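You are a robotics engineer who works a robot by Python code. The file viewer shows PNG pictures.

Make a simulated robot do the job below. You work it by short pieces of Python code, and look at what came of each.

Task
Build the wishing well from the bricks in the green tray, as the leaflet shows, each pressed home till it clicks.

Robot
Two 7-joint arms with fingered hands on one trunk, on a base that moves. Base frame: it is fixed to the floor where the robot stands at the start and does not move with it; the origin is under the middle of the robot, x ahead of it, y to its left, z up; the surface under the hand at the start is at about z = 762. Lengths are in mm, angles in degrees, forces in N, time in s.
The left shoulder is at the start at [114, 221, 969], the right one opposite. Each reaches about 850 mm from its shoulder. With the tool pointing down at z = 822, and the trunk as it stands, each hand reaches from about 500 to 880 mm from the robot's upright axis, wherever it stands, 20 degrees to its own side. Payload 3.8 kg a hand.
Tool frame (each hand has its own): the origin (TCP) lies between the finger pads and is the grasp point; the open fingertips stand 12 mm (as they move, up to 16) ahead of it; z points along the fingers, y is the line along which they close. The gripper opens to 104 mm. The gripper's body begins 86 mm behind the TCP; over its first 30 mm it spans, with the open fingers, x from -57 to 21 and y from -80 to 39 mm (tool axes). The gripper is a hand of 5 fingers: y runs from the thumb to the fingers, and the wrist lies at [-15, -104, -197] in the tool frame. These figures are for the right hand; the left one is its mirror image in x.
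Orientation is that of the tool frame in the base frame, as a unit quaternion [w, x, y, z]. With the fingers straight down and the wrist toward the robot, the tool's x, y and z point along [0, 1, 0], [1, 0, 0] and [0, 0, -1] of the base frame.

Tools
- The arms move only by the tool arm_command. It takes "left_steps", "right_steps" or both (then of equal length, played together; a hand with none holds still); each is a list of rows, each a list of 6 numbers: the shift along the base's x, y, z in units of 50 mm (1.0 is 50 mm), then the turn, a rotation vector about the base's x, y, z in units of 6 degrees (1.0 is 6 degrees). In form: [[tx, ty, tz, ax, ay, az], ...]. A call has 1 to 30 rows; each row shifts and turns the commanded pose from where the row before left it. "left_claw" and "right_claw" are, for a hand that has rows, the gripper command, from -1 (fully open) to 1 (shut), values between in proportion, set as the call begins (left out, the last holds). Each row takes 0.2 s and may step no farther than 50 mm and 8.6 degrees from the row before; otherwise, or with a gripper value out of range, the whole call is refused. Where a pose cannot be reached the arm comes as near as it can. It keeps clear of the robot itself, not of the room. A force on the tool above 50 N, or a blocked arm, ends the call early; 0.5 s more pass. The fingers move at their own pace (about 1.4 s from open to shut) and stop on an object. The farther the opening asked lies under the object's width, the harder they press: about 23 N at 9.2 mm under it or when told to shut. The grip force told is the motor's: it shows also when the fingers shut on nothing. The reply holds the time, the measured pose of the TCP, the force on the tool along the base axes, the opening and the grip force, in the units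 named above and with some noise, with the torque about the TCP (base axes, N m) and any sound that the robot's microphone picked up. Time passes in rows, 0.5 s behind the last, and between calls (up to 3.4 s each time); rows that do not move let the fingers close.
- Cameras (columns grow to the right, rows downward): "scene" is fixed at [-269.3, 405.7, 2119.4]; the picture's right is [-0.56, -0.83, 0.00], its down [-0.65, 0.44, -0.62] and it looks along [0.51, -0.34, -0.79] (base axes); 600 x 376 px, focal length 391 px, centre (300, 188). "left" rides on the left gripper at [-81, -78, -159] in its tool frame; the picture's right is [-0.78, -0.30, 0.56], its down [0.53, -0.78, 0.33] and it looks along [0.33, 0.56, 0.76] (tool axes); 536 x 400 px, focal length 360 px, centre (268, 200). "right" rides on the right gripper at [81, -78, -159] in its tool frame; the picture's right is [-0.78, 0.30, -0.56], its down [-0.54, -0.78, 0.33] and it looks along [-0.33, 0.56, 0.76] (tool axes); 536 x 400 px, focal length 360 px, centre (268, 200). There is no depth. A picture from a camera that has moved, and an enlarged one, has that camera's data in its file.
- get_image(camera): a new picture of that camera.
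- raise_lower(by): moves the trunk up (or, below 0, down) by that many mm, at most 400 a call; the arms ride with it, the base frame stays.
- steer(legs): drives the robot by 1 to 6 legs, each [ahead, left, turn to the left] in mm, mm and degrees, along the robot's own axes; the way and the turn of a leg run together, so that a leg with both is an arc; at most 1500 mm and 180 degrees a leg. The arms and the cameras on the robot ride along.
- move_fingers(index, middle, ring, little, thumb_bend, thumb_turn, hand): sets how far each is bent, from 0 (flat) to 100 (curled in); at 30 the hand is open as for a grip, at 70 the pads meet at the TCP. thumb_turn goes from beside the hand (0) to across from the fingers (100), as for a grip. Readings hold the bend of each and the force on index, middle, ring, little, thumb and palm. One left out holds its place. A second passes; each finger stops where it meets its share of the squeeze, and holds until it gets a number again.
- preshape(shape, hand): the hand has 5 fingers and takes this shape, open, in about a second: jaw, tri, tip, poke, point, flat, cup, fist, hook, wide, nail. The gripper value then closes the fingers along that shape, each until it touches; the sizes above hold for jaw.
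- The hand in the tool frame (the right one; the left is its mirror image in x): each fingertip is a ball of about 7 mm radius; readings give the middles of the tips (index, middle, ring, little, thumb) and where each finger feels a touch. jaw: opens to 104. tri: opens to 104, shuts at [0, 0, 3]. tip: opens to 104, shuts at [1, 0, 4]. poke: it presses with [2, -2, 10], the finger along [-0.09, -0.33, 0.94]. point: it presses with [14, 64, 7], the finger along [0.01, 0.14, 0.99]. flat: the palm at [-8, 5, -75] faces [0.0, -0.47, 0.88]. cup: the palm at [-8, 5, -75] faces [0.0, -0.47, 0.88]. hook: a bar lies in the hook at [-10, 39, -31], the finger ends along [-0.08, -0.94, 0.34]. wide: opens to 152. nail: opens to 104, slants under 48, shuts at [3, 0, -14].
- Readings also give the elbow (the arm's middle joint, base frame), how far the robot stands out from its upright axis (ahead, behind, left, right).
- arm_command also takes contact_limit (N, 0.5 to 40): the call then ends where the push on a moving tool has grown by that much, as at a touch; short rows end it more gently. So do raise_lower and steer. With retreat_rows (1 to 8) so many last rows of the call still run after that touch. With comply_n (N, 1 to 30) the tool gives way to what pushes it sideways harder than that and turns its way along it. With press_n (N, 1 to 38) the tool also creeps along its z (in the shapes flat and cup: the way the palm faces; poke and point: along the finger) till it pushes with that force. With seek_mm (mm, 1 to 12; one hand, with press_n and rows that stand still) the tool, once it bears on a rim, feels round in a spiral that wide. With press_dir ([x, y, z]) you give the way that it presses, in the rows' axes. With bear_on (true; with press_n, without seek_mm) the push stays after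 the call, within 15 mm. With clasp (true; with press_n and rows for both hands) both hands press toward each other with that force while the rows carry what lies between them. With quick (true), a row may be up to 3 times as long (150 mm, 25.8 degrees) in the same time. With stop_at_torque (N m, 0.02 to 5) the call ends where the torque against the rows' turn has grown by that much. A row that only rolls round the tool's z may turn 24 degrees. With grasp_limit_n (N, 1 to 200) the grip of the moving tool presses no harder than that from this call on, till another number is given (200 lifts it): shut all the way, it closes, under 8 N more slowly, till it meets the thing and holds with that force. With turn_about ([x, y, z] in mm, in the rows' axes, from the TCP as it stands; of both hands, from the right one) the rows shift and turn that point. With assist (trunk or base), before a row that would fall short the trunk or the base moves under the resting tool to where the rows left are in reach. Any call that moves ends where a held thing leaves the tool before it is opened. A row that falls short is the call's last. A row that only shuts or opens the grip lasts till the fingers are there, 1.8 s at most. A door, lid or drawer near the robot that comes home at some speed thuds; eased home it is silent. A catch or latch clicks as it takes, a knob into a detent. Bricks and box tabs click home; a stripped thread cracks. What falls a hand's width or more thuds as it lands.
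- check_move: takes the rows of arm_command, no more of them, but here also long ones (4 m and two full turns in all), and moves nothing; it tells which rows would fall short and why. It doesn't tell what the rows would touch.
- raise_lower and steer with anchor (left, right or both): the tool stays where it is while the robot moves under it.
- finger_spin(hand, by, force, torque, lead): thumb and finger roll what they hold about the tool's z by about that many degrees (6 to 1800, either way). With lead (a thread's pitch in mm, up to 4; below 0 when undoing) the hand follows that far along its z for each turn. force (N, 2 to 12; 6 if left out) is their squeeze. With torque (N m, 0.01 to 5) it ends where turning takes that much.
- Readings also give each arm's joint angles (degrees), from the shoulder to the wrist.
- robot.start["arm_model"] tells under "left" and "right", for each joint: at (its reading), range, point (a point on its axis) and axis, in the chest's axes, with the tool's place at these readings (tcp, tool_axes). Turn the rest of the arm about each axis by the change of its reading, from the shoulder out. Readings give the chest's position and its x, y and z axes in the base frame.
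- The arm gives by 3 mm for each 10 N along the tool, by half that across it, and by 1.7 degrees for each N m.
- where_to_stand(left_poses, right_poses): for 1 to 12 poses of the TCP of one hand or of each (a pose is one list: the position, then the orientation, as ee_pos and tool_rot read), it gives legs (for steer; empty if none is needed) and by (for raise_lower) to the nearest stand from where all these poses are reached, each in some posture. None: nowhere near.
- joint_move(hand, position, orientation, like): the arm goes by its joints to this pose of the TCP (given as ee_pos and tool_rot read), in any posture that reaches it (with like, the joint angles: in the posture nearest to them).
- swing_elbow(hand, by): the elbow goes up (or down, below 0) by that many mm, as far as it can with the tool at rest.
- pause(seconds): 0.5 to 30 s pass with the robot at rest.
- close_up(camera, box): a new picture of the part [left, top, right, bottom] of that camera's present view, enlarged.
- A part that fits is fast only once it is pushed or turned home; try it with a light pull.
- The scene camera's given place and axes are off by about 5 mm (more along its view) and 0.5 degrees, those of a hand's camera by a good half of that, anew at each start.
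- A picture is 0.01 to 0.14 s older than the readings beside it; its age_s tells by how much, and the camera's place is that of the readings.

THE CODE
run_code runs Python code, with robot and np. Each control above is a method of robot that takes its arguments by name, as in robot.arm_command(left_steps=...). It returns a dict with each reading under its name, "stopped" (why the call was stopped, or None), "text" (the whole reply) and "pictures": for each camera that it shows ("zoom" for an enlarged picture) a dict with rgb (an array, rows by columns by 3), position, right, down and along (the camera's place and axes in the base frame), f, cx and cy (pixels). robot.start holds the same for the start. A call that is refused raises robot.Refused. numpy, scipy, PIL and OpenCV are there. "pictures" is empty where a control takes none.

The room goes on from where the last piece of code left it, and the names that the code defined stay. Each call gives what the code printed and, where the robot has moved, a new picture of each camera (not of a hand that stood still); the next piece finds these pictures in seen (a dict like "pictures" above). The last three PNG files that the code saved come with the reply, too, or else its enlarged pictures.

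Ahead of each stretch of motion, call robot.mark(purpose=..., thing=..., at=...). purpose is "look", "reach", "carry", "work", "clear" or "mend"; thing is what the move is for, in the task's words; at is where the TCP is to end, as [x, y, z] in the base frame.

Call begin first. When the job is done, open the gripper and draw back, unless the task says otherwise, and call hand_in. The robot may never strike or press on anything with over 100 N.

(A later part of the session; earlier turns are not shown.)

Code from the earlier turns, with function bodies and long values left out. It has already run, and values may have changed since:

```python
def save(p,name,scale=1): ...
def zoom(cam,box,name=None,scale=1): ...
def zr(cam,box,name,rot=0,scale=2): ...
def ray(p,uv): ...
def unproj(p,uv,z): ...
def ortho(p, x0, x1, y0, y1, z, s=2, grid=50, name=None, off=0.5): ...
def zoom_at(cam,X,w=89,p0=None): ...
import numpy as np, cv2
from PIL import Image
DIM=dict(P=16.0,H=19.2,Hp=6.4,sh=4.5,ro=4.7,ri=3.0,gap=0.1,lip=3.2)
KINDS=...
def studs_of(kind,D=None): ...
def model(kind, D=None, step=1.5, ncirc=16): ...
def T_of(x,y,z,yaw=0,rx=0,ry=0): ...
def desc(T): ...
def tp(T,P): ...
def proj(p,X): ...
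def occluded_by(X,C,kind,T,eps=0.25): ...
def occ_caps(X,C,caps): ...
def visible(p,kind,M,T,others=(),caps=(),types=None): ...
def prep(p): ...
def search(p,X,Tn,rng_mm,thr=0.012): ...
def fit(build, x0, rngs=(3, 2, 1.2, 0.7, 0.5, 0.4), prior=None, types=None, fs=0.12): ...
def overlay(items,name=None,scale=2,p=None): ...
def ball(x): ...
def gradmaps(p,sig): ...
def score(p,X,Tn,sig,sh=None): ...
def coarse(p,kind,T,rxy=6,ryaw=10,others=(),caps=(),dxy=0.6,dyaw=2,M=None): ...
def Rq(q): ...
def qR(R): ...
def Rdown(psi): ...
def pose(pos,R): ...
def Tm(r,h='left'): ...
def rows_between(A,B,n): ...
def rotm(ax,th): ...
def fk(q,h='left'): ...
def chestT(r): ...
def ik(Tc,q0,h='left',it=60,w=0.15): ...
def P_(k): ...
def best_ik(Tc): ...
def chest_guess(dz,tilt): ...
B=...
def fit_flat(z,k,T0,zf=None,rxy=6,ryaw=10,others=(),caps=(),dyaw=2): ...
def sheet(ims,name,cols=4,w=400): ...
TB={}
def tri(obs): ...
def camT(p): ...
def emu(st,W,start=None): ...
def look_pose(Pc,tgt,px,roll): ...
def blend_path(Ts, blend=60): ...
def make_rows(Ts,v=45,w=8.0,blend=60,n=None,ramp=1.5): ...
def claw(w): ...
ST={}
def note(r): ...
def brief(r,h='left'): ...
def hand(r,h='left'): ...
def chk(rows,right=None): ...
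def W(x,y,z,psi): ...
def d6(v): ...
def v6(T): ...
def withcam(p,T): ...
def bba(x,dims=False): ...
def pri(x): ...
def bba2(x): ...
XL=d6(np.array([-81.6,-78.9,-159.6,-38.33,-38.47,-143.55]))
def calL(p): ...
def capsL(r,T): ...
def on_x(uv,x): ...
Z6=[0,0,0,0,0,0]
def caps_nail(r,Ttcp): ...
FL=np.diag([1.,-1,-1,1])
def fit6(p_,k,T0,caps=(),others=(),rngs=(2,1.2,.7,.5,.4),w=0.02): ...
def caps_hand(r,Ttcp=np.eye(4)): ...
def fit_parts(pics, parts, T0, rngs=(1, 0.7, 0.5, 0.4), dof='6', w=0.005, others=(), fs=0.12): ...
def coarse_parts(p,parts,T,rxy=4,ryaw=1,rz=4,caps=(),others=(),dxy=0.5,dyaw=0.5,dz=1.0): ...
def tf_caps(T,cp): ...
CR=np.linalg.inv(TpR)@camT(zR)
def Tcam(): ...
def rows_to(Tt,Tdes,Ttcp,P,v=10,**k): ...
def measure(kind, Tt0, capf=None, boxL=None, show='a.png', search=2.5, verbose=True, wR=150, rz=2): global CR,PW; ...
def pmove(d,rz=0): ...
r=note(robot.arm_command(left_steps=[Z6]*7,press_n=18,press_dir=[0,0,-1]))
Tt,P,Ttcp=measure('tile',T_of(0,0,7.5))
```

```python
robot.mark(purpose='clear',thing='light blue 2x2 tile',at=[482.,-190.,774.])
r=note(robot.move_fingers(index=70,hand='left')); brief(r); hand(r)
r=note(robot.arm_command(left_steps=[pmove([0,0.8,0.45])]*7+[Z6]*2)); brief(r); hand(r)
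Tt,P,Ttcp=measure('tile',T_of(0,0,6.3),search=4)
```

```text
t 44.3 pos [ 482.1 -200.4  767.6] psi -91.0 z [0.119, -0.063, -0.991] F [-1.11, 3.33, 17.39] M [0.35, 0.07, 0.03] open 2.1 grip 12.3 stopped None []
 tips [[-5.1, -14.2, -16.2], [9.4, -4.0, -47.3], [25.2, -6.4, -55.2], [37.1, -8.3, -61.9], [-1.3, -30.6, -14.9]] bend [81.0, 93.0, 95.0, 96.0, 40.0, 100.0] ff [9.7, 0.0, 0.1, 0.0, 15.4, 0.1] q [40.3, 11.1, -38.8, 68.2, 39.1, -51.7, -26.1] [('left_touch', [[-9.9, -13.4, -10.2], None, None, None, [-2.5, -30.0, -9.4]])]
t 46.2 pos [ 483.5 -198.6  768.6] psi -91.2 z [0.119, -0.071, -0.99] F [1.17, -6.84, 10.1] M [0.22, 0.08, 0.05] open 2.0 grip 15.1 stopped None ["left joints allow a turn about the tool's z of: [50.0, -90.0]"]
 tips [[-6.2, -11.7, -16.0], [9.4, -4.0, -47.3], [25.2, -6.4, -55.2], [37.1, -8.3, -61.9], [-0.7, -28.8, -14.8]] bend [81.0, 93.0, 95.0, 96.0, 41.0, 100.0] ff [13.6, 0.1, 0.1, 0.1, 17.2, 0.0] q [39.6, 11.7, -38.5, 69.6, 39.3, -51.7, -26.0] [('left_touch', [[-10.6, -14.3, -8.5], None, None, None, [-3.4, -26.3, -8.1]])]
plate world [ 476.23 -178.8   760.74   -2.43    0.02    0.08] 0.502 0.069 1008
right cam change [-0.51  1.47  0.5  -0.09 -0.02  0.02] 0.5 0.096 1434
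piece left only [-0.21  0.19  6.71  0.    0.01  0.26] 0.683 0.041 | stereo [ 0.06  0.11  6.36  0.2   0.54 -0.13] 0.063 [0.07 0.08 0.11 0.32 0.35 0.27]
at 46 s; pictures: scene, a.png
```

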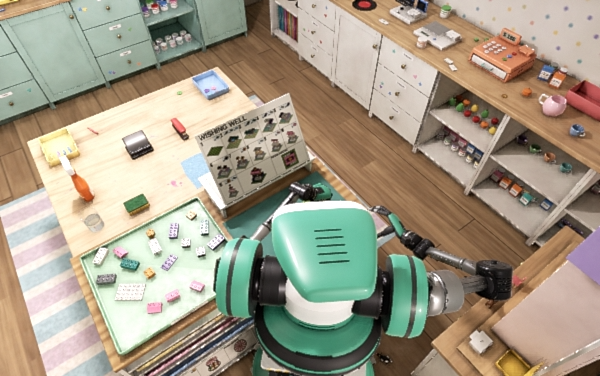

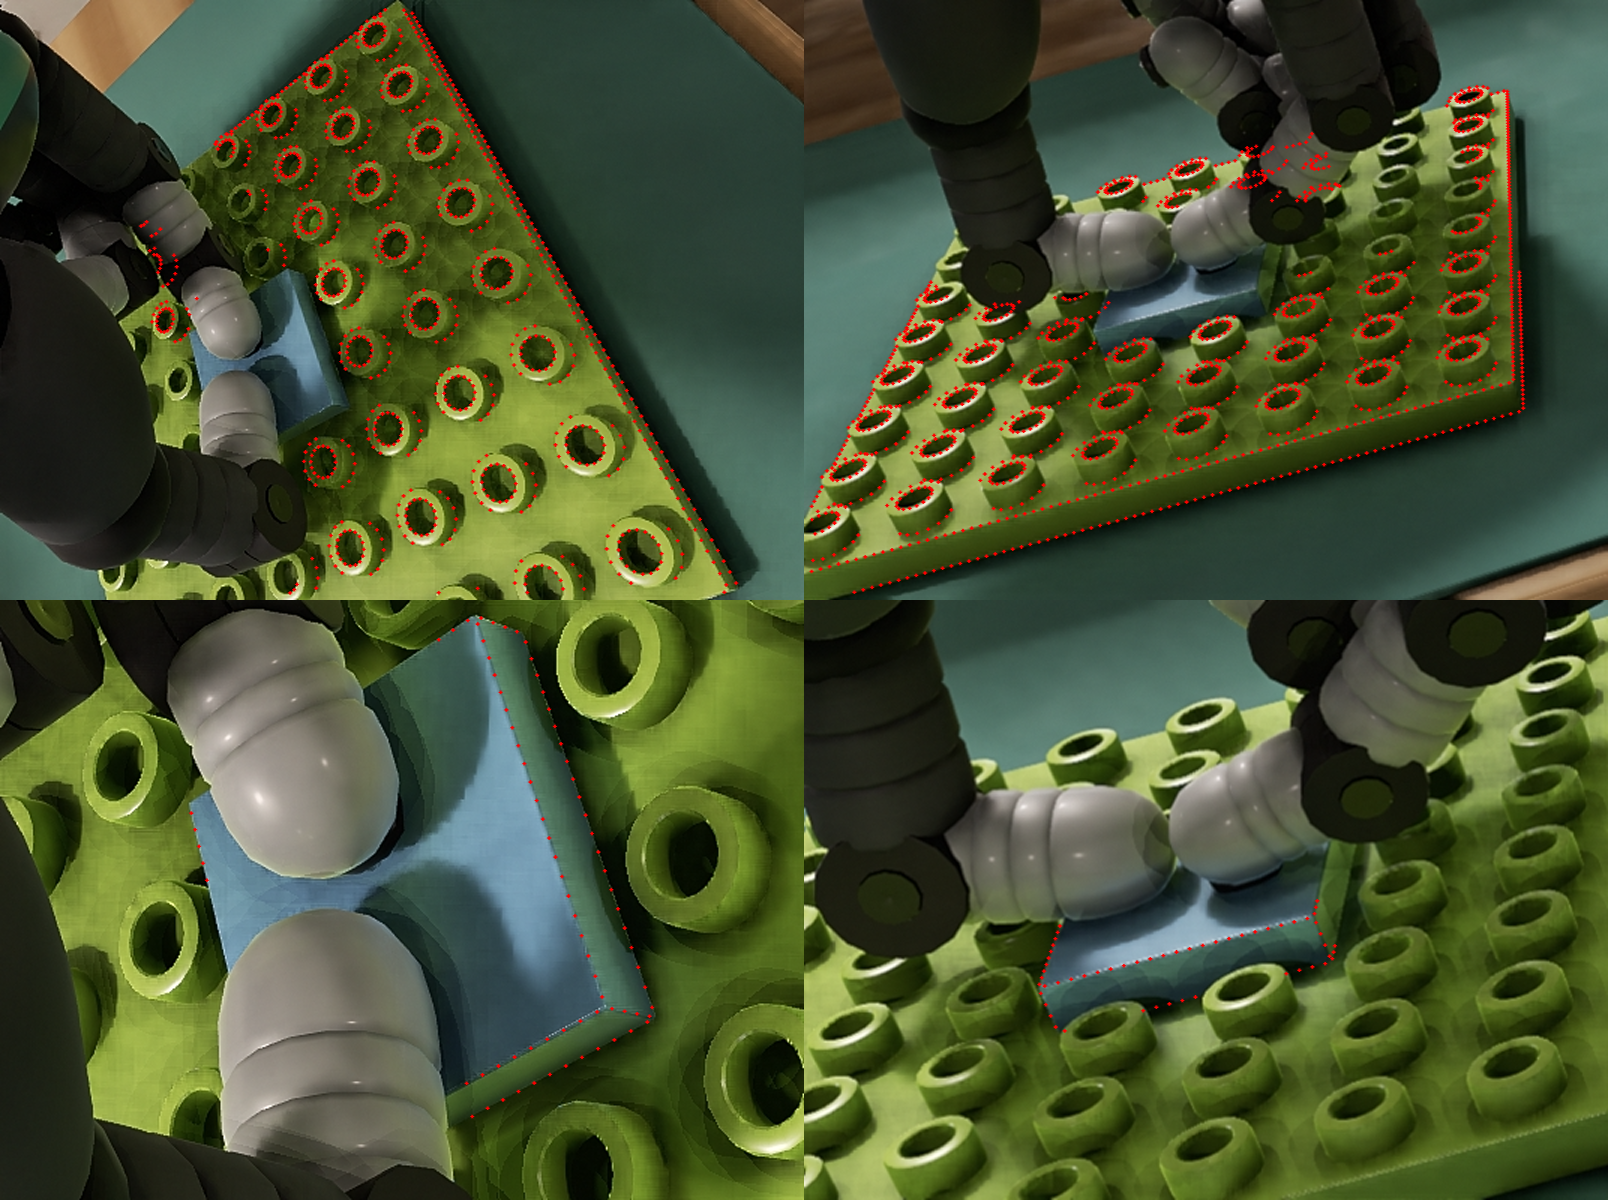

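```python
robot.mark(purpose='mend',thing='light blue 2x2 tile, free the thumb nail',at=[482.,-205.,782.])
for w_ in (50,66):
    r=note(robot.arm_command(left_steps=[Z6]*6,left_claw=claw(w_),press_n=8,press_dir=[0,0,-1],comply_n=2.5)); brief(r); hand(r)
    if r['stopped']: break
Tt,P,Ttcp=measure('tile',T_of(0,0,6.3),capf=lambda r:caps_nail(r,np.eye(4)),search=4)
```

```text
t 52.7 pos [ 479.9 -194.6  771.7] psi -89.9 z [0.106, 0.1, -0.989] F [-0.87, 2.41, 6.86] M [0.27, -0.03, 0.01] open 59.8 grip 0.0 stopped None ["left joints allow a turn about the tool's z of: [40.0, -100.0]"]
 tips [[-1.1, 32.1, -12.4], [9.4, -4.0, -47.3], [25.2, -6.4, -55.2], [37.1, -8.3, -61.9], [0.4, -52.5, 1.7]] bend [58.0, 93.0, 95.0, 96.0, 38.0, 100.0] ff [0.0, 0.0, 0.0, 0.1, 6.9, 0.0] q [45.3, 8.4, -41.1, 64.6, 35.4, -61.4, -21.1] [('left_touch', [None, None, None, None, [1.2, -49.9, 5.3]])]
t 54.7 pos [ 480.  -194.3  776.3] psi -89.9 z [0.104, 0.084, -0.991] F [-0.87, 1.89, 9.41] M [-0.14, 0.0, 0.04] open 65.0 grip 0.0 stopped None ["left joints allow a turn about the tool's z of: [40.0, -100.0]"]
 tips [[0.0, 40.9, 0.3], [9.4, -4.0, -47.3], [25.2, -6.4, -55.2], [35.5, -8.1, -61.7], [0.0, -39.9, -3.1]] bend [46.0, 93.0, 95.0, 96.0, 39.0, 100.0] ff [4.8, 0.1, 0.0, 0.0, 3.3, 0.1] q [44.7, 9.0, -40.6, 66.1, 36.0, -61.2, -21.3] [('left_touch', [[0.8, 40.5, 5.1], None, None, None, [4.6, -39.9, 6.4]])]
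plate world [ 478.6  -182.44  763.3    -2.05   -0.28   -0.02] 0.127 0.138 807
right cam change [ 2.89 -1.06 -1.4  -0.04 -0.28 -0.39] 0.128 0.123 1113
piece left only [-0.4   4.05  5.6   3.02  3.64  1.08] 0.35 0.075 | stereo [-0.46  4.03  5.89  3.65  5.16  0.68] 0.081 [0.11 0.07 0.12 0.44 0.42 0.29]
at 55 s; pictures: scene, left, a.png
```

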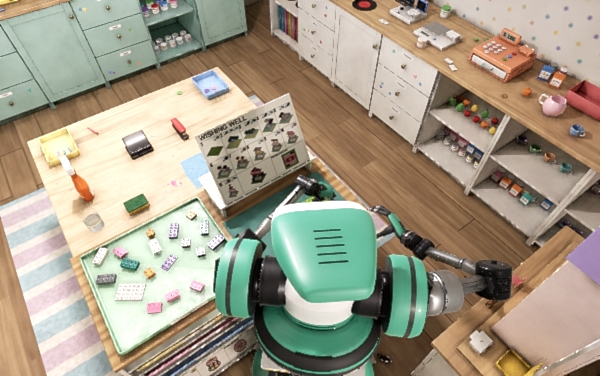

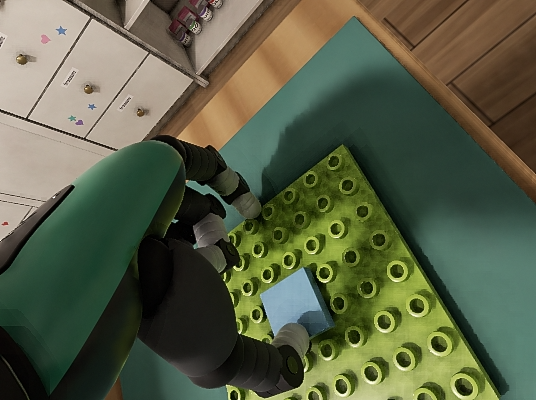

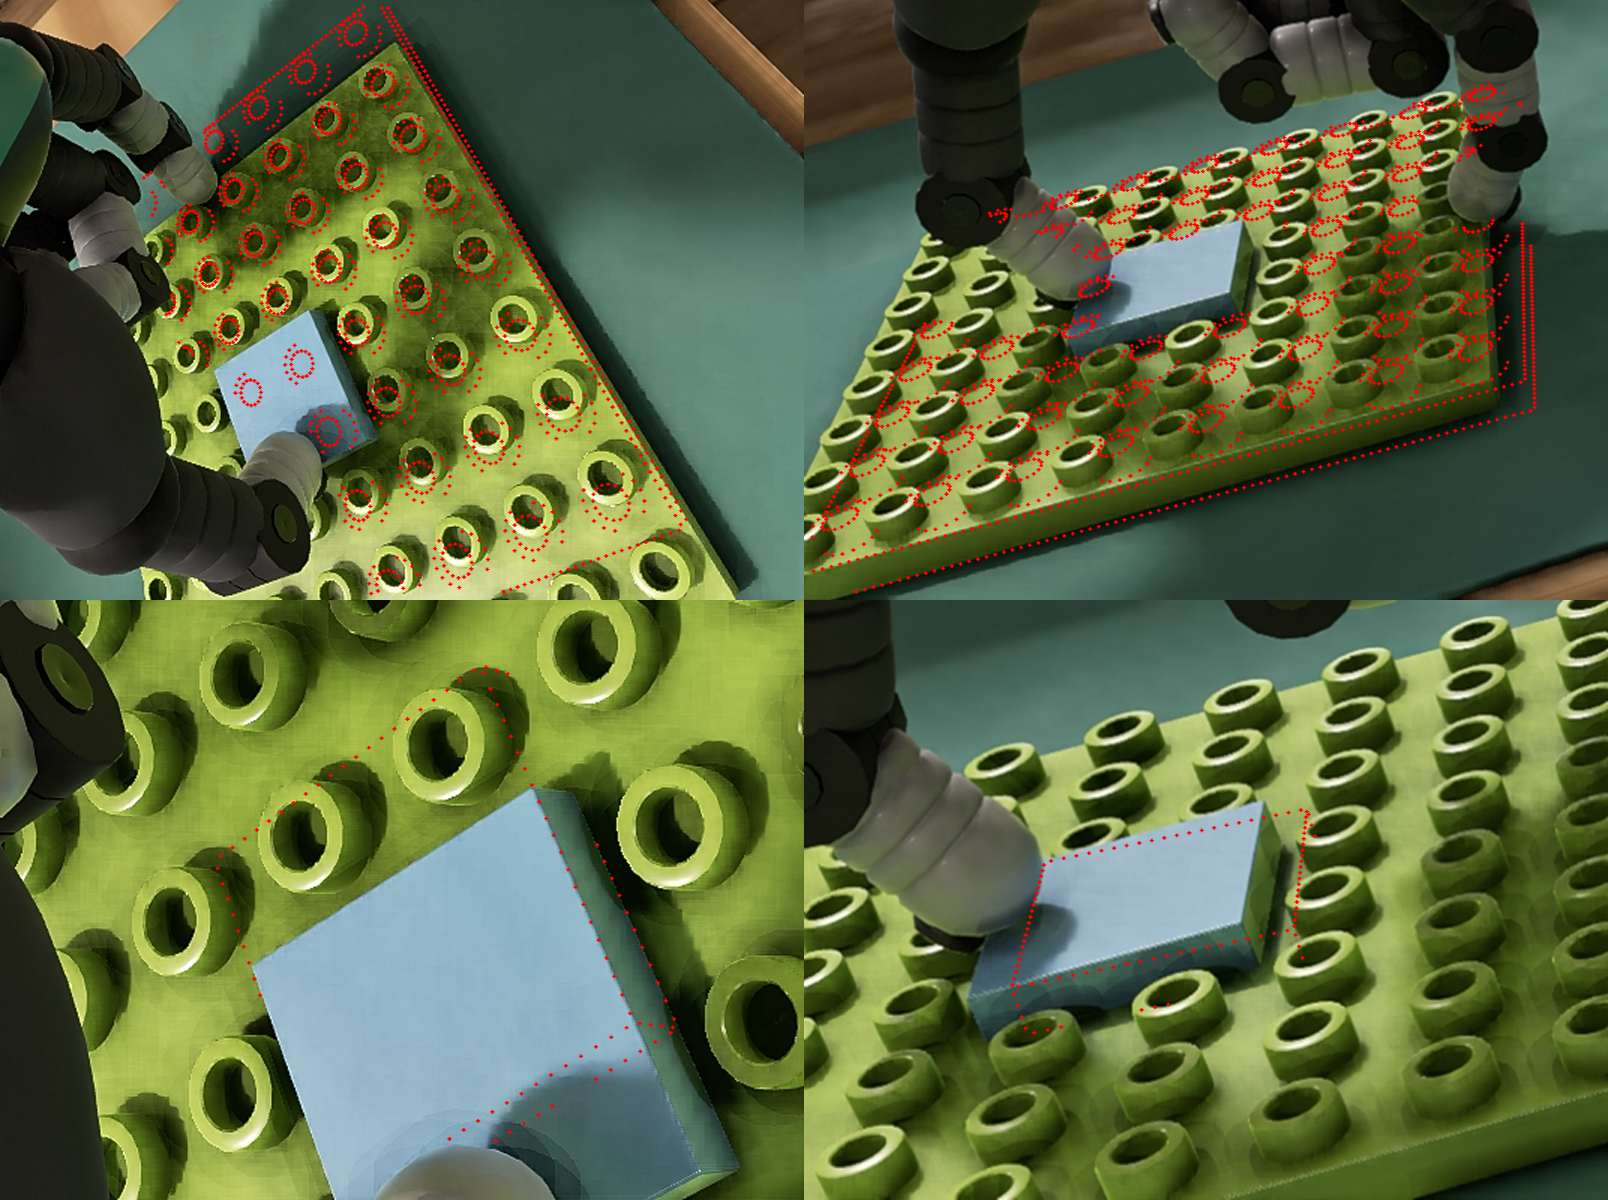

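```python
DIM['Hs']=19.1; DIM['Hps']=6.35
BUILD=[('base',np.eye(4)),('tile',T_of(0,0,6.3))]
PW=T_of(476.5,-170.5,761.2,-2.4)
cpn=lambda r:caps_nail(r,np.eye(4))
# relocate the right camera against the shifted plate first
pR=withcam(robot.get_image(camera='right')['pictures']['right'],CR); zq=withcam(zoom_at('right',[0,5,5],w=170,p0=pR),CR)
E0,s=coarse_parts(zq,BUILD,T_of(-2,8,0),6,2,2,dxy=0.7); E,inf=fit_parts([(zq,())],BUILD,E0,w=0.02); print(desc(E),s,inf['rms']); CR=np.linalg.inv(E)@CR
PW=T_of(*desc(T_of(478.6,-182.4+3,761.2,-2.4)@E)[:4]); print(desc(PW))
measure(None,None,capf=cpn,search=6)
Tc=Tm(ST['r'])
robot.mark(purpose='clear',thing='light blue 2x2 tile',at=[480.,-175.,825.])
up=Tc.copy(); up[2,3]+=25
r=note(robot.arm_command(left_steps=make_rows([Tc,up,W(480,-175,825,-86)],v=20,blend=15))); brief(r)
d=desc(TB['gray1']); Th=W(d[0],d[1],812,d[3]-90)
robot.mark(purpose='reach',thing='grey 2x4 brick',at=[float(d[0]),float(d[1]),786.])
r=note(robot.preshape(shape='tri',hand='left')); hand(r)
rows=make_rows([Tm(r),W(500,120,832,-50),Th],blend=200); print(len(rows),chk(rows))
```

```text
[-0.93  8.1   1.21  2.18  0.11  0.23] 0.402 0.111
[ 478.01 -171.26  762.41   -0.22    0.      0.  ]
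plate world [ 479.45 -168.71  760.81   -0.52    0.14    0.09] 0.507 0.07 1220
right cam change [ 0.11  0.04 -0.07  0.01  0.03  0.02] 0.481 0.102 1868
t 56.2 pos [ 479.8 -174.6  823.7] psi -86.3 z [0.002, 0.002, -1.0] F [0.2, 0.0, 0.1] M [0.0, 0.02, -0.02] open 65.7 grip 0.1 stopped None ["left joints allow a turn about the tool's z of: [60.0, -130.0]"]
 tips [[-7.9, 56.0, 3.0], [9.1, 56.8, 4.3], [25.2, -6.4, -55.2], [35.5, -8.1, -61.7], [-1.6, -58.8, 1.8]] bend [33.0, 32.0, 95.0, 96.0, 35.0, 98.0] ff [0.0, 0.1, 0.0, 0.0, 0.0, 0.0] q [42.0, 15.5, -36.9, 78.6, 41.9, -65.3, -15.4] []
12 left hand would fall short: row 12 (row 12: joint 4 at its end (1 is at the shoulder); short by 15.0 mm and 3.0 degrees; the last pose is in reach with the trunk moved by 50.0 mm; with assist the robot looks for a place from which the rows are in reach)
left fingertips at the last pose, as now bent (base frame): [[490.0, 266.0, 808.0], [496.0, 282.0, 807.0], [439.0, 317.0, 866.0], [441.0, 328.0, 872.0], [381.0, 308.0, 810.0]]
at 57 s; pictures: scene, left, a.png
```

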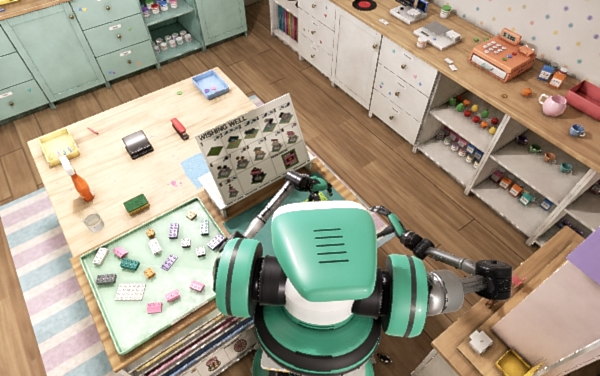

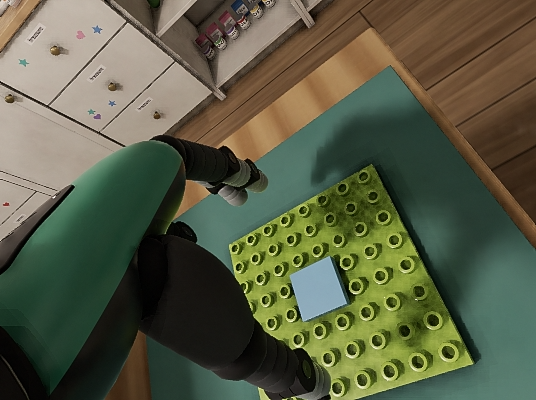

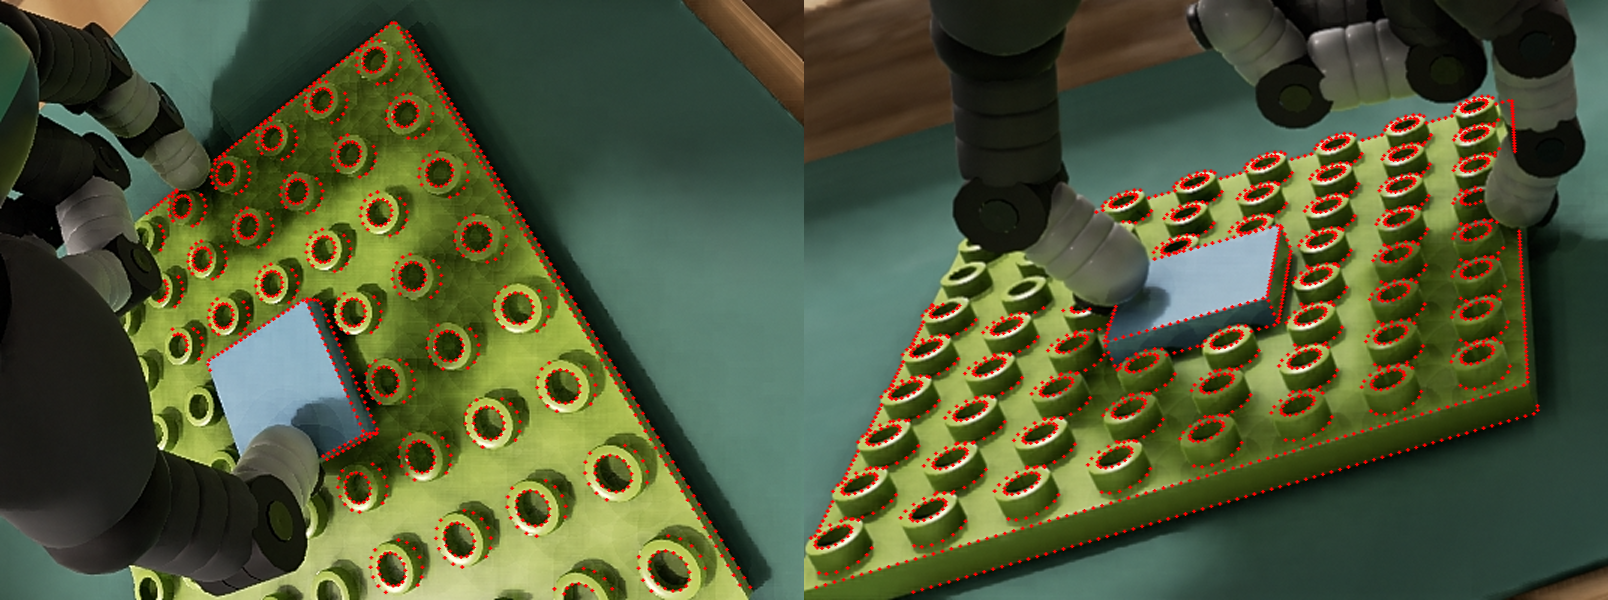

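```python
def caps_tri(r,Ttcp=np.eye(4),n=2):
    t=np.array(r['left_fingertips']); th=t[4]
    kn=np.array([th[0],min(th[1]-10,-45),th[2]-24]); 
    c=[(th,kn,8.5,12.5),(kn,np.array([-6,-50,-62]),12.5,14),(np.array([-8,-50,-62]),np.array([-5,-30,-95]),19,22)]
    for i in t[:n]:
        a=np.array([i[0],i[1]+max(0,(60-i[1])*0.25),i[2]-19]); b=np.array([i[0],30+i[1]*0.5,-40]); c+=[(i,a,7.5,10),(a,b,10,11),(b,np.array([i[0],28,-80]),11,14)]
    for i in t[n:4]: c+=[(i,np.array([i[0],2,-32]),8,10.5),(np.array([i[0],2,-32]),np.array([i[0],32,-31]),10.5,10.5)]
    return [(tp(Ttcp,a),tp(Ttcp,b),r0,r1) for a,b,r0,r1 in c]
BUILD=[('base',np.eye(4))]
Tt,P,Ttcp=measure('tile',T_of(0,0,6.3),capf=caps_tri,search=2)
BUILD=[('base',np.eye(4)),('tile',T_of(0,0,6.3))]
def tilt_tool(T,ax=0,ay=0): return T@d6(np.array([0,0,0,ax,ay,0.]))
Tc=Tm(ST['r']); d=desc(TB['gray1'])
for zh,ax in [(800,0),(805,-5),(810,-8),(810,8),(815,10)]:
    Th=tilt_tool(W(d[0],d[1],zh,d[3]-90),ax); Tg=W(d[0],d[1],786,d[3]-90)
    rows=make_rows([Tc,W(510,120,830,-50),Th],blend=200)+make_rows([Th,Tg],v=10)
    print(zh,ax,tp(Th,[15,-104,-197]),chk(rows).split('\n')[0][:150])
```

```text
plate world [ 479.98 -170.35  761.07   -0.92    0.13    0.09] 0.511 0.077 1564
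right cam change [-0.01  0.    0.75 -0.05 -0.04 -0.32] 0.528 0.102 2068
piece left only [-0.22  0.18  7.01 -0.11  0.19  0.27] 0.762 0.032 | stereo [ 0.06  0.    6.36 -0.05  0.15 -0.19] 0.058 [0.04 0.03 0.04 0.19 0.16 0.13]
800 0 [343.29 338.28 997.  ] every row is in reach
805 -5 [327.32 343.41 992.19] every row is in reach
810 -8 [318.15 346.35 990.61] left hand would fall short: row 12 (row 12: joint 4 at its end (1 is at the shoulder); short by 15.0 mm and 3.0 degrees; another posture of the arm re
810 8 [ 370.36  329.59 1019.56] every row is in reach
815 10 [ 377.37  327.34 1027.07] every row is in reach
at 62 s; pictures: scene, a.png
```

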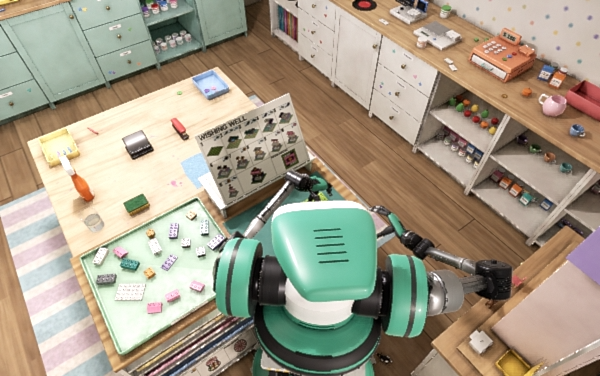

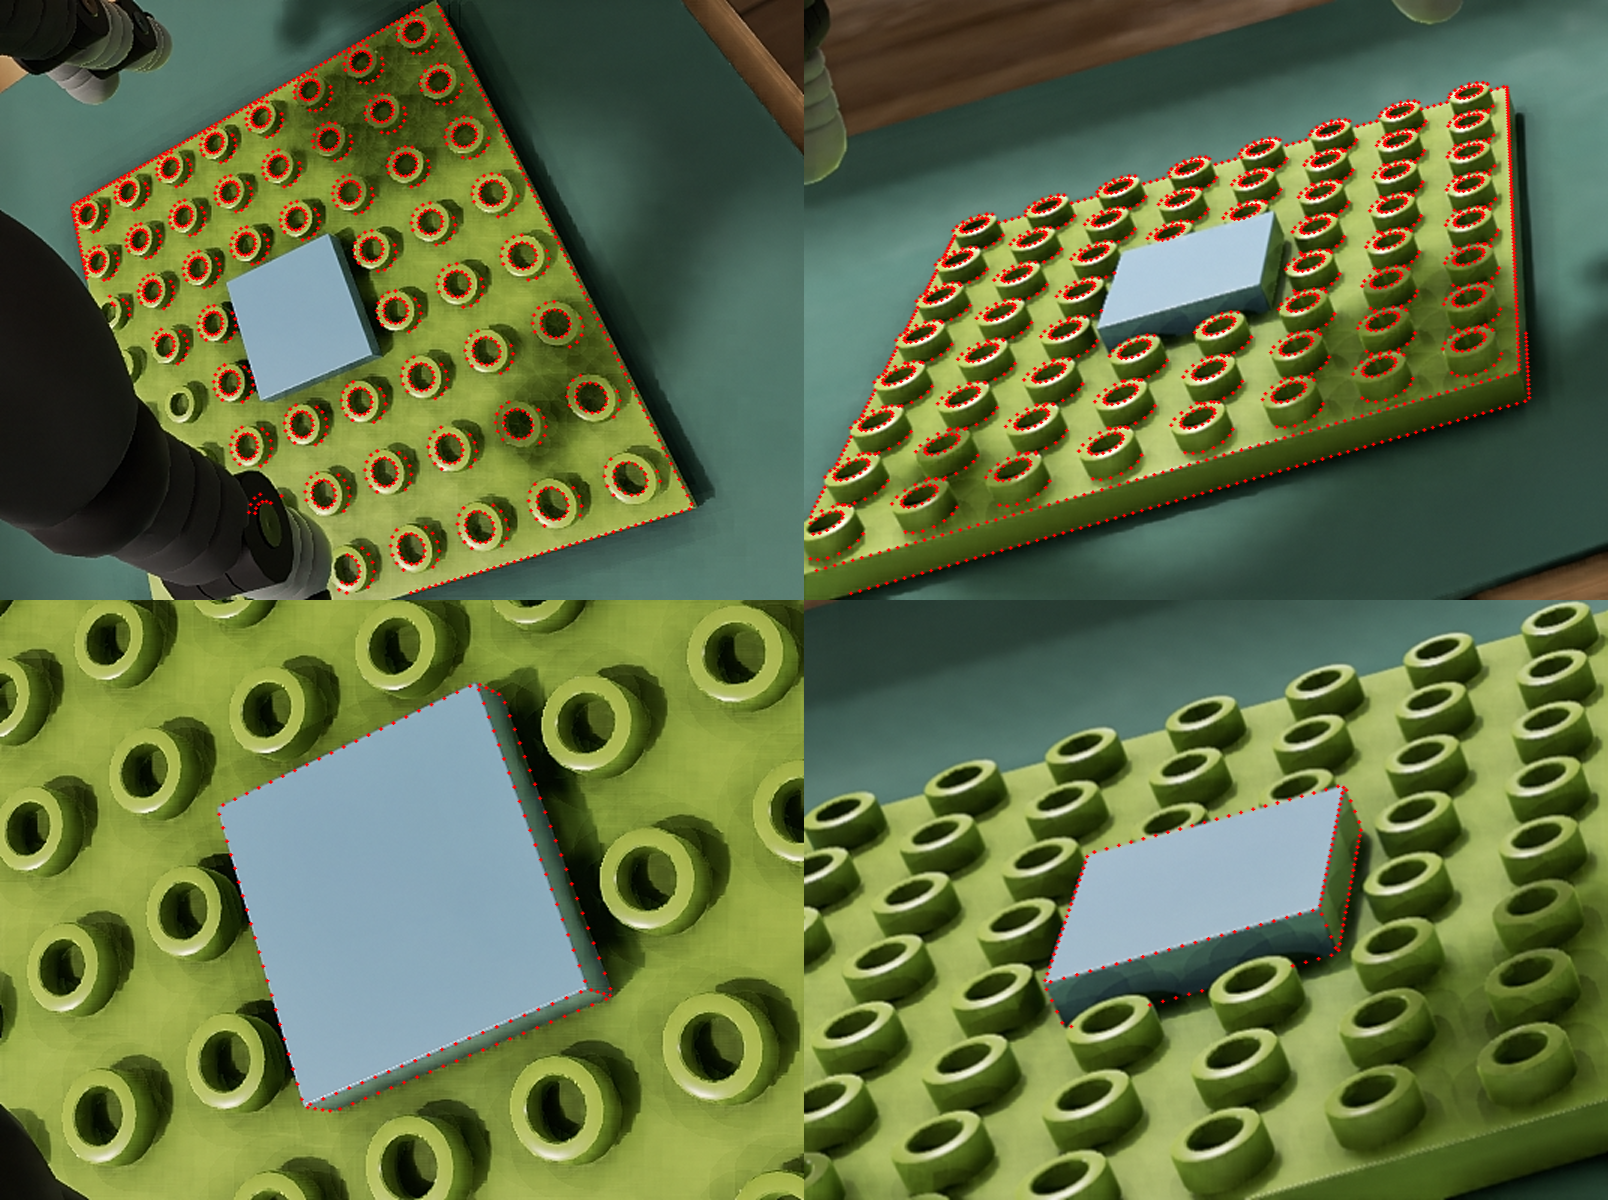

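```python
def look_tray(n,capf=caps_tri,rxy=4,ryaw=4,show='a.png',w=None,dz=True):
    # piece pose in the tool frame from the left camera; updates TB with the camera-based tcp
    r=ST['r']; k=B[n][0]; p0=calL(robot.get_image(camera='left')['pictures']['left']); Ttcp=camT(p0)@np.linalg.inv(XL)
    nn,mm=KINDS[k][:2]; c=tp(TB[n],[0,0,DIM[KINDS[k][2]]*0.6]); dist=np.linalg.norm(c-p0['position'])
    z=calL(zoom_at('left',c,w=w or int(np.clip((np.hypot(nn,mm)*16+25)*360/dist*1.25,100,320)),p0=p0)); cp=capf(r,Ttcp); me=[(k,np.eye(4))]
    oth=[(B[m][0],TB[m]) for m in TB if m!=n and np.linalg.norm(TB[m][:3,3]-TB[n][:3,3])<110]
    T0,s=coarse_parts(z,me,TB[n],rxy,ryaw,2,cp,oth,dyaw=1)
    T,inf=fit_parts([(z,cp)],me,T0,dof='4',others=oth,rngs=(1.2,1,.7,.5,.4))
    if show: overlay(inf['items'],show,1.5)
    Tt=np.linalg.inv(Ttcp)@T
    print(n,desc(T)[:4],'moved',(desc(T)-desc(TB[n]))[:4],'score',s,inf['rms'],inf['n'],'in tool',Tt[:3,3])
    return T,Ttcp,s
Th=tilt_tool(W(d[0],d[1],810,d[3]-90),8)
rows=make_rows([Tm(ST['r']),W(510,120,830,-50),Th],blend=200)
robot.mark(purpose='reach',thing='grey 2x4 brick',at=[float(d[0]),float(d[1]),786.])
r=note(robot.arm_command(left_steps=rows,left_claw=claw(46),grasp_limit_n=200)); brief(r); hand(r)
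T,Ttcp,s=look_tray('gray1')
```

```text
t 64.8 pos [437.1 292.3 809.3] psi -18.0 z [-0.135, 0.037, -0.99] F [0.0, 0.2, 0.0] M [-0.04, 0.01, 0.02] open 46.0 grip 0.1 stopped None ["left joints allow a turn about the tool's z of: [240.0, -10.0]"]
 tips [[-8.4, 29.7, 4.6], [8.8, 30.2, 3.7], [25.2, -6.4, -55.2], [35.8, -8.4, -62.4], [0.1, -31.2, 3.6]] bend [52.0, 52.0, 95.0, 96.0, 52.0, 100.0] ff [0.1, 0.0, 0.0, 0.0, 0.0, 0.0] q [-53.3, 27.9, 29.5, 142.8, 24.6, -64.4, 32.4] []
gray1 [437.1  291.8  765.29  72.26] moved [-0.63 -0.41 -0.61  0.06] score 0.561 0.06 403 in tool [ 0.41  5.96 43.48]
at 65 s; pictures: scene, left, a.png
```

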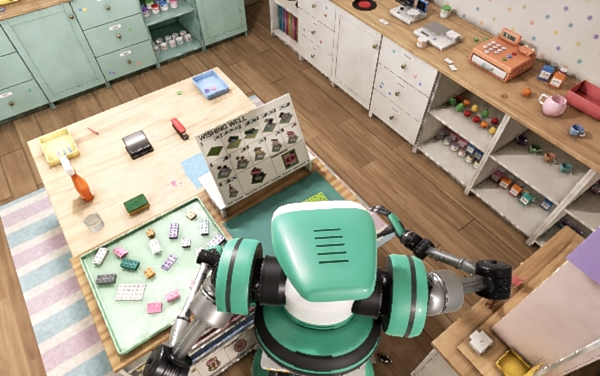

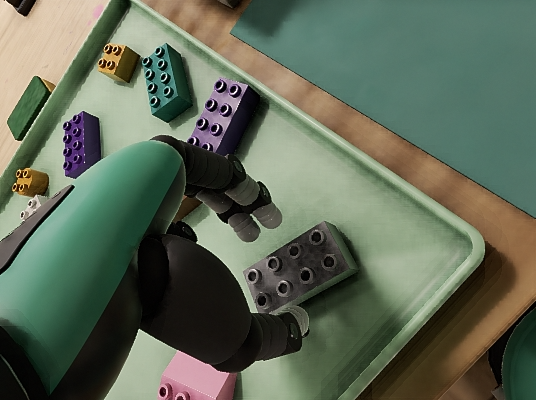

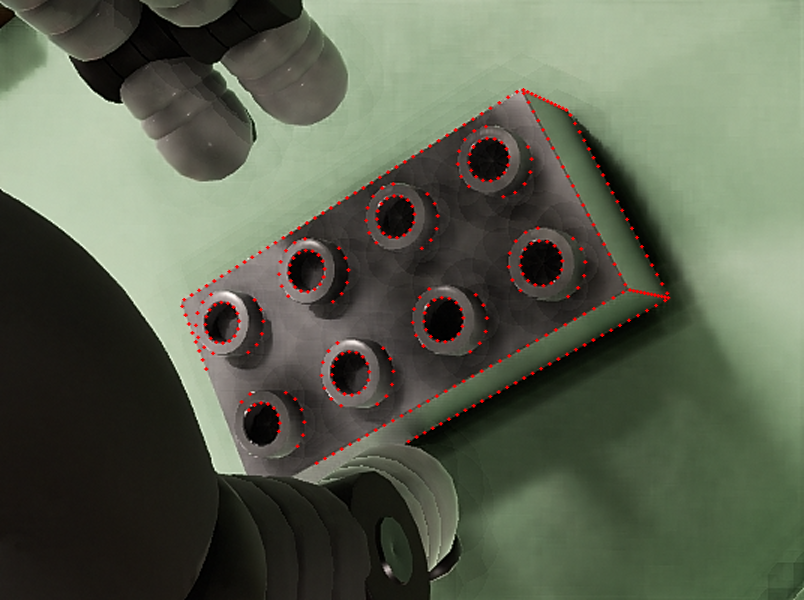

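```python
def grasp_pose(T,psi_off=-90,dx=0,zg=19.0,dy=0.5):
    d=desc(T); Tg=W(d[0],d[1],d[2]+zg,d[3]+psi_off); Tg[:3,3]+=Tg[:3,:3]@np.array([-dx,dy,0]); return Tg
def inhand(kind,G0,capf=caps_tri,show='b.png',others=(),rxy=3,ryaw=4):
    r=ST['r']; cp=capf(r); pL=withcam(robot.get_image(camera='left')['pictures']['left'],XL); n,m=KINDS[kind][:2]
    z=withcam(zoom_at('left',tp(G0,[0,0,DIM[KINDS[kind][2]]*0.6]),w=int(np.clip(np.hypot(n,m)*16*2.3+20,110,300)),p0=pL),XL); me=[(kind,np.eye(4))]
    T0,s=coarse_parts(z,me,G0,rxy,ryaw,2,cp,others,dyaw=1); G,inf=fit_parts([(z,cp)],me,T0,rngs=(1.5,1,.7,.5,.4))
    if show: overlay(inf['items'],show,1.5)
    print('in hand',desc(FL@G),'score',s,inf['rms'],inf['n'],inf['sd']); return G
Tg=grasp_pose(T); TB['gray1']=T
r=note(robot.arm_command(left_steps=make_rows([Ttcp,Tg],v=12,w=4))); brief(r)
T,Ttcp,s=look_tray('gray1'); Gt=np.linalg.inv(Ttcp)@T
if s>0.35 and abs(Gt[1,3])<2.5 and abs(Gt[2,3]-19)<1.5:
    r=note(robot.arm_command(left_steps=[Z6],left_claw=1)); brief(r); hand(r)
    G=inhand('b24',Gt)
```

```text
t 65.9 pos [436.7 291.9 783. ] psi -17.6 z [0.006, 0.002, -1.0] F [0.2, -0.4, -0.8] M [-0.02, 0.01, 0.01] open 46.0 grip 0.1 stopped None ["left joints allow a turn about the tool's z of: [320.0, -60.0]"]
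gray1 [437.83 291.73 764.38  72.23] moved [ 0.72 -0.08 -0.91 -0.04] score 0.529 0.067 353 in tool [-0.05 -0.69 18.85]
t 67.2 pos [439.  289.6 785.8] psi -17.4 z [0.01, -0.0, -1.0] F [0.71, 0.03, 1.98] M [0.0, -0.03, -0.02] open 16.8 grip 0.1 stopped None ["left joints allow a turn about the tool's z of: [320.0, -60.0]"]
 tips [[-9.8, 14.2, 4.4], [8.8, 15.6, 5.1], [25.2, -6.4, -55.2], [36.9, -8.0, -61.3], [-0.6, -23.9, 4.5]] bend [62.0, 63.0, 95.0, 96.0, 60.0, 100.0] ff [0.7, 0.3, 0.0, 0.1, 1.2, 0.0] q [-55.7, 20.7, 24.1, 140.8, 11.7, -50.8, 32.7] [('left_touch', [[-8.6, 11.2, 5.1], None, None, None, [-0.4, -19.5, 3.4]])]
in hand [  0.21   3.73 -21.9   -1.74   0.43   0.19] score 0.291 0.062 307 [0.09 0.11 0.19 0.18 0.16 0.1 ]
at 67 s; pictures: scene, left, a.png, b.png
```

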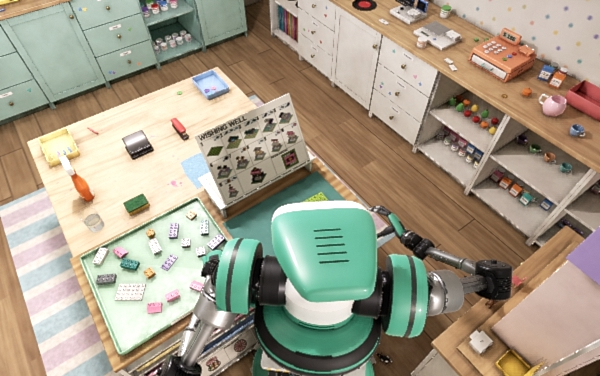

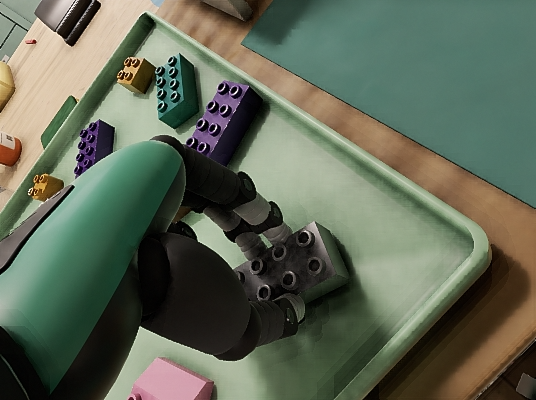

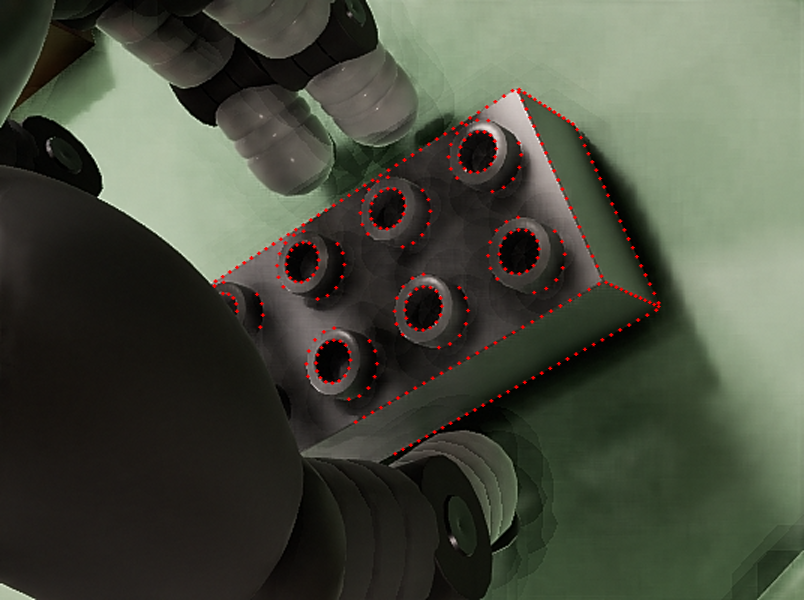

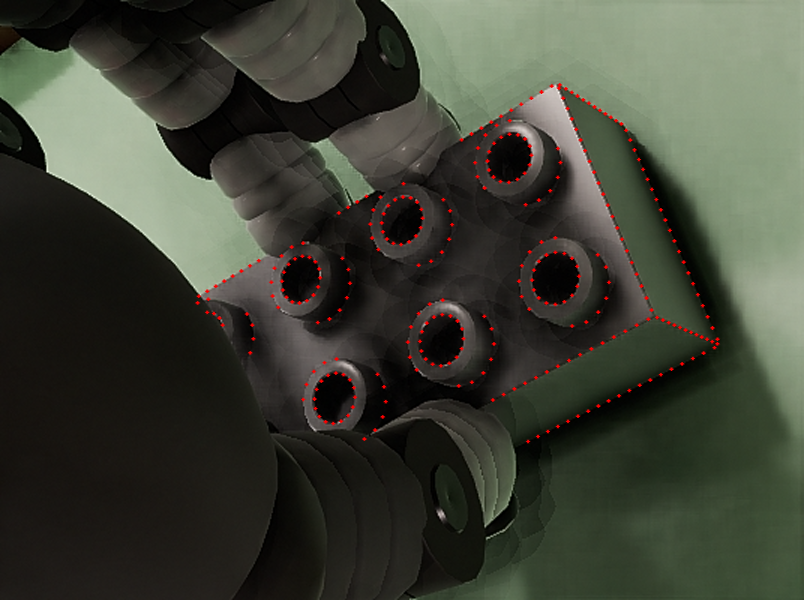

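```python
r=note(robot.pause(seconds=0.6)); brief(r); hand(r)
G=inhand('b24',G)
z=withcam(zoom('left',[215,205,345,345]),XL); im=cv2.resize(z['rgb'].astype(np.uint8),None,fx=2,fy=2,interpolation=cv2.INTER_CUBIC)
for t in np.array(r['left_fingertips'])[[0,1,4]]:
    u=proj(z,t)*2; rad=7*2*z['f']/np.linalg.norm(t-z['position']); cv2.circle(im,(int(u[0]),int(u[1])),int(rad),(255,0,0),1)
Image.fromarray(im).save('a.png')
ps=robot.get_image(camera='scene')['pictures']['scene']; save(zoom_at('scene',[435,280,785],w=60,p0=ps),'c.png',2)
```

```text
t 67.8 pos [439.  291.2 787.3] psi -17.4 z [0.007, 0.0, -1.0] F [2.16, -0.44, 6.18] M [-0.06, -0.07, 0.06] open 14.6 grip 23.0 stopped None []
 tips [[-7.7, 10.2, 4.9], [7.8, 10.4, 4.2], [25.3, -7.0, -55.8], [35.2, -8.5, -63.7], [0.8, -24.8, 3.5]] bend [66.0, 67.0, 96.0, 97.0, 58.0, 100.0] ff [6.1, 5.4, 0.0, 0.2, 11.8, 0.0] q [-55.7, 20.7, 24.0, 140.7, 11.6, -50.8, 32.7] [('left_touch', [[-8.9, 8.8, 4.7], [7.3, 9.7, 7.3], None, None, [0.4, -22.9, 3.9]])]
in hand [  0.38   7.35 -21.27   1.6    0.35   0.29] score 0.489 0.063 293 [0.09 0.11 0.2  0.18 0.16 0.11]
at 68 s; pictures: scene, b.png, a.png, c.png
```

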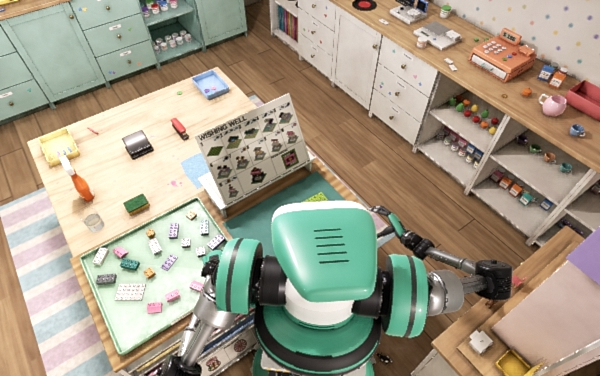

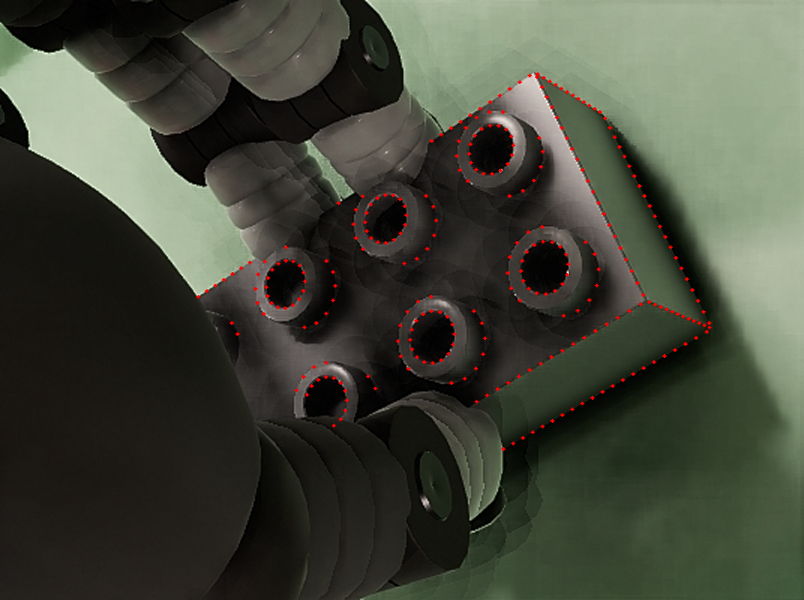

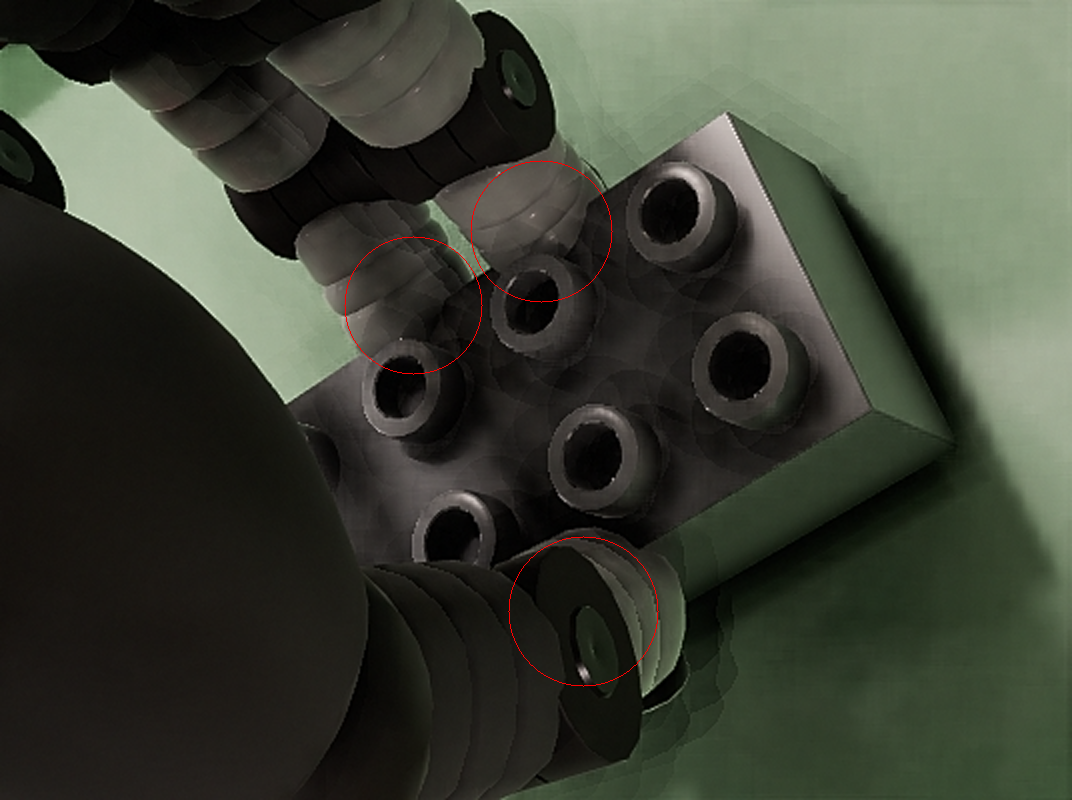

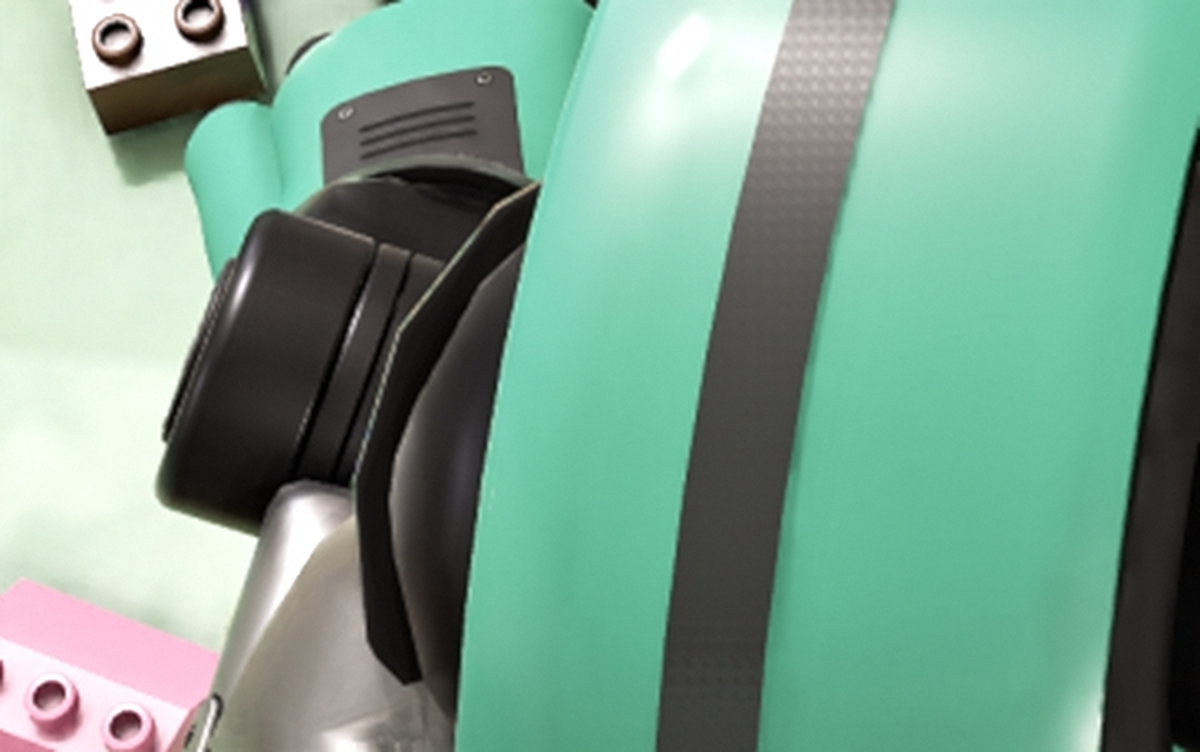

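```python
robot.mark(purpose='carry',thing='grey 2x4 brick',at=[495.,-138.,790.])
r=note(robot.arm_command(left_steps=[[0.02,0,0.06,0,0,0],[0.06,0,0.1,0,0,0],[0.06,0,0.06,0,0,0],Z6,Z6],grasp_limit_n=12)); brief(r); hand(r)
G=inhand('b24',G)
z=withcam(zoom('left',[215,205,345,345]),XL); save(z,'a.png',2)
```

```text
t 69.2 pos [445.4 292.1 796.2] psi -17.5 z [0.004, 0.001, -1.0] F [0.05, -0.01, -0.07] M [0.01, -0.01, -0.02] open 9.9 grip 12.3 stopped None ["left joints allow a turn about the tool's z of: [320.0, -70.0]"]
 tips [[-8.9, 9.1, 4.5], [7.6, 9.7, 3.9], [24.7, -5.6, -65.2], [37.3, -5.2, -69.7], [-1.0, -24.9, 4.1]] bend [66.0, 67.0, 100.0, 100.0, 59.0, 100.0] ff [8.8, 6.5, 0.0, 0.0, 15.2, 0.1] q [-55.4, 21.9, 25.7, 141.5, 13.9, -52.5, 32.6] [('left_touch', [[-9.1, 7.4, 4.7], [7.0, 7.9, 6.5], None, None, [-1.3, -23.3, 4.2]])]
in hand [ -0.72   7.76 -20.    -2.06   2.4    1.52] score 0.485 0.062 287 [0.09 0.11 0.19 0.18 0.16 0.11]
at 69 s; pictures: scene, left, b.png, a.png
```

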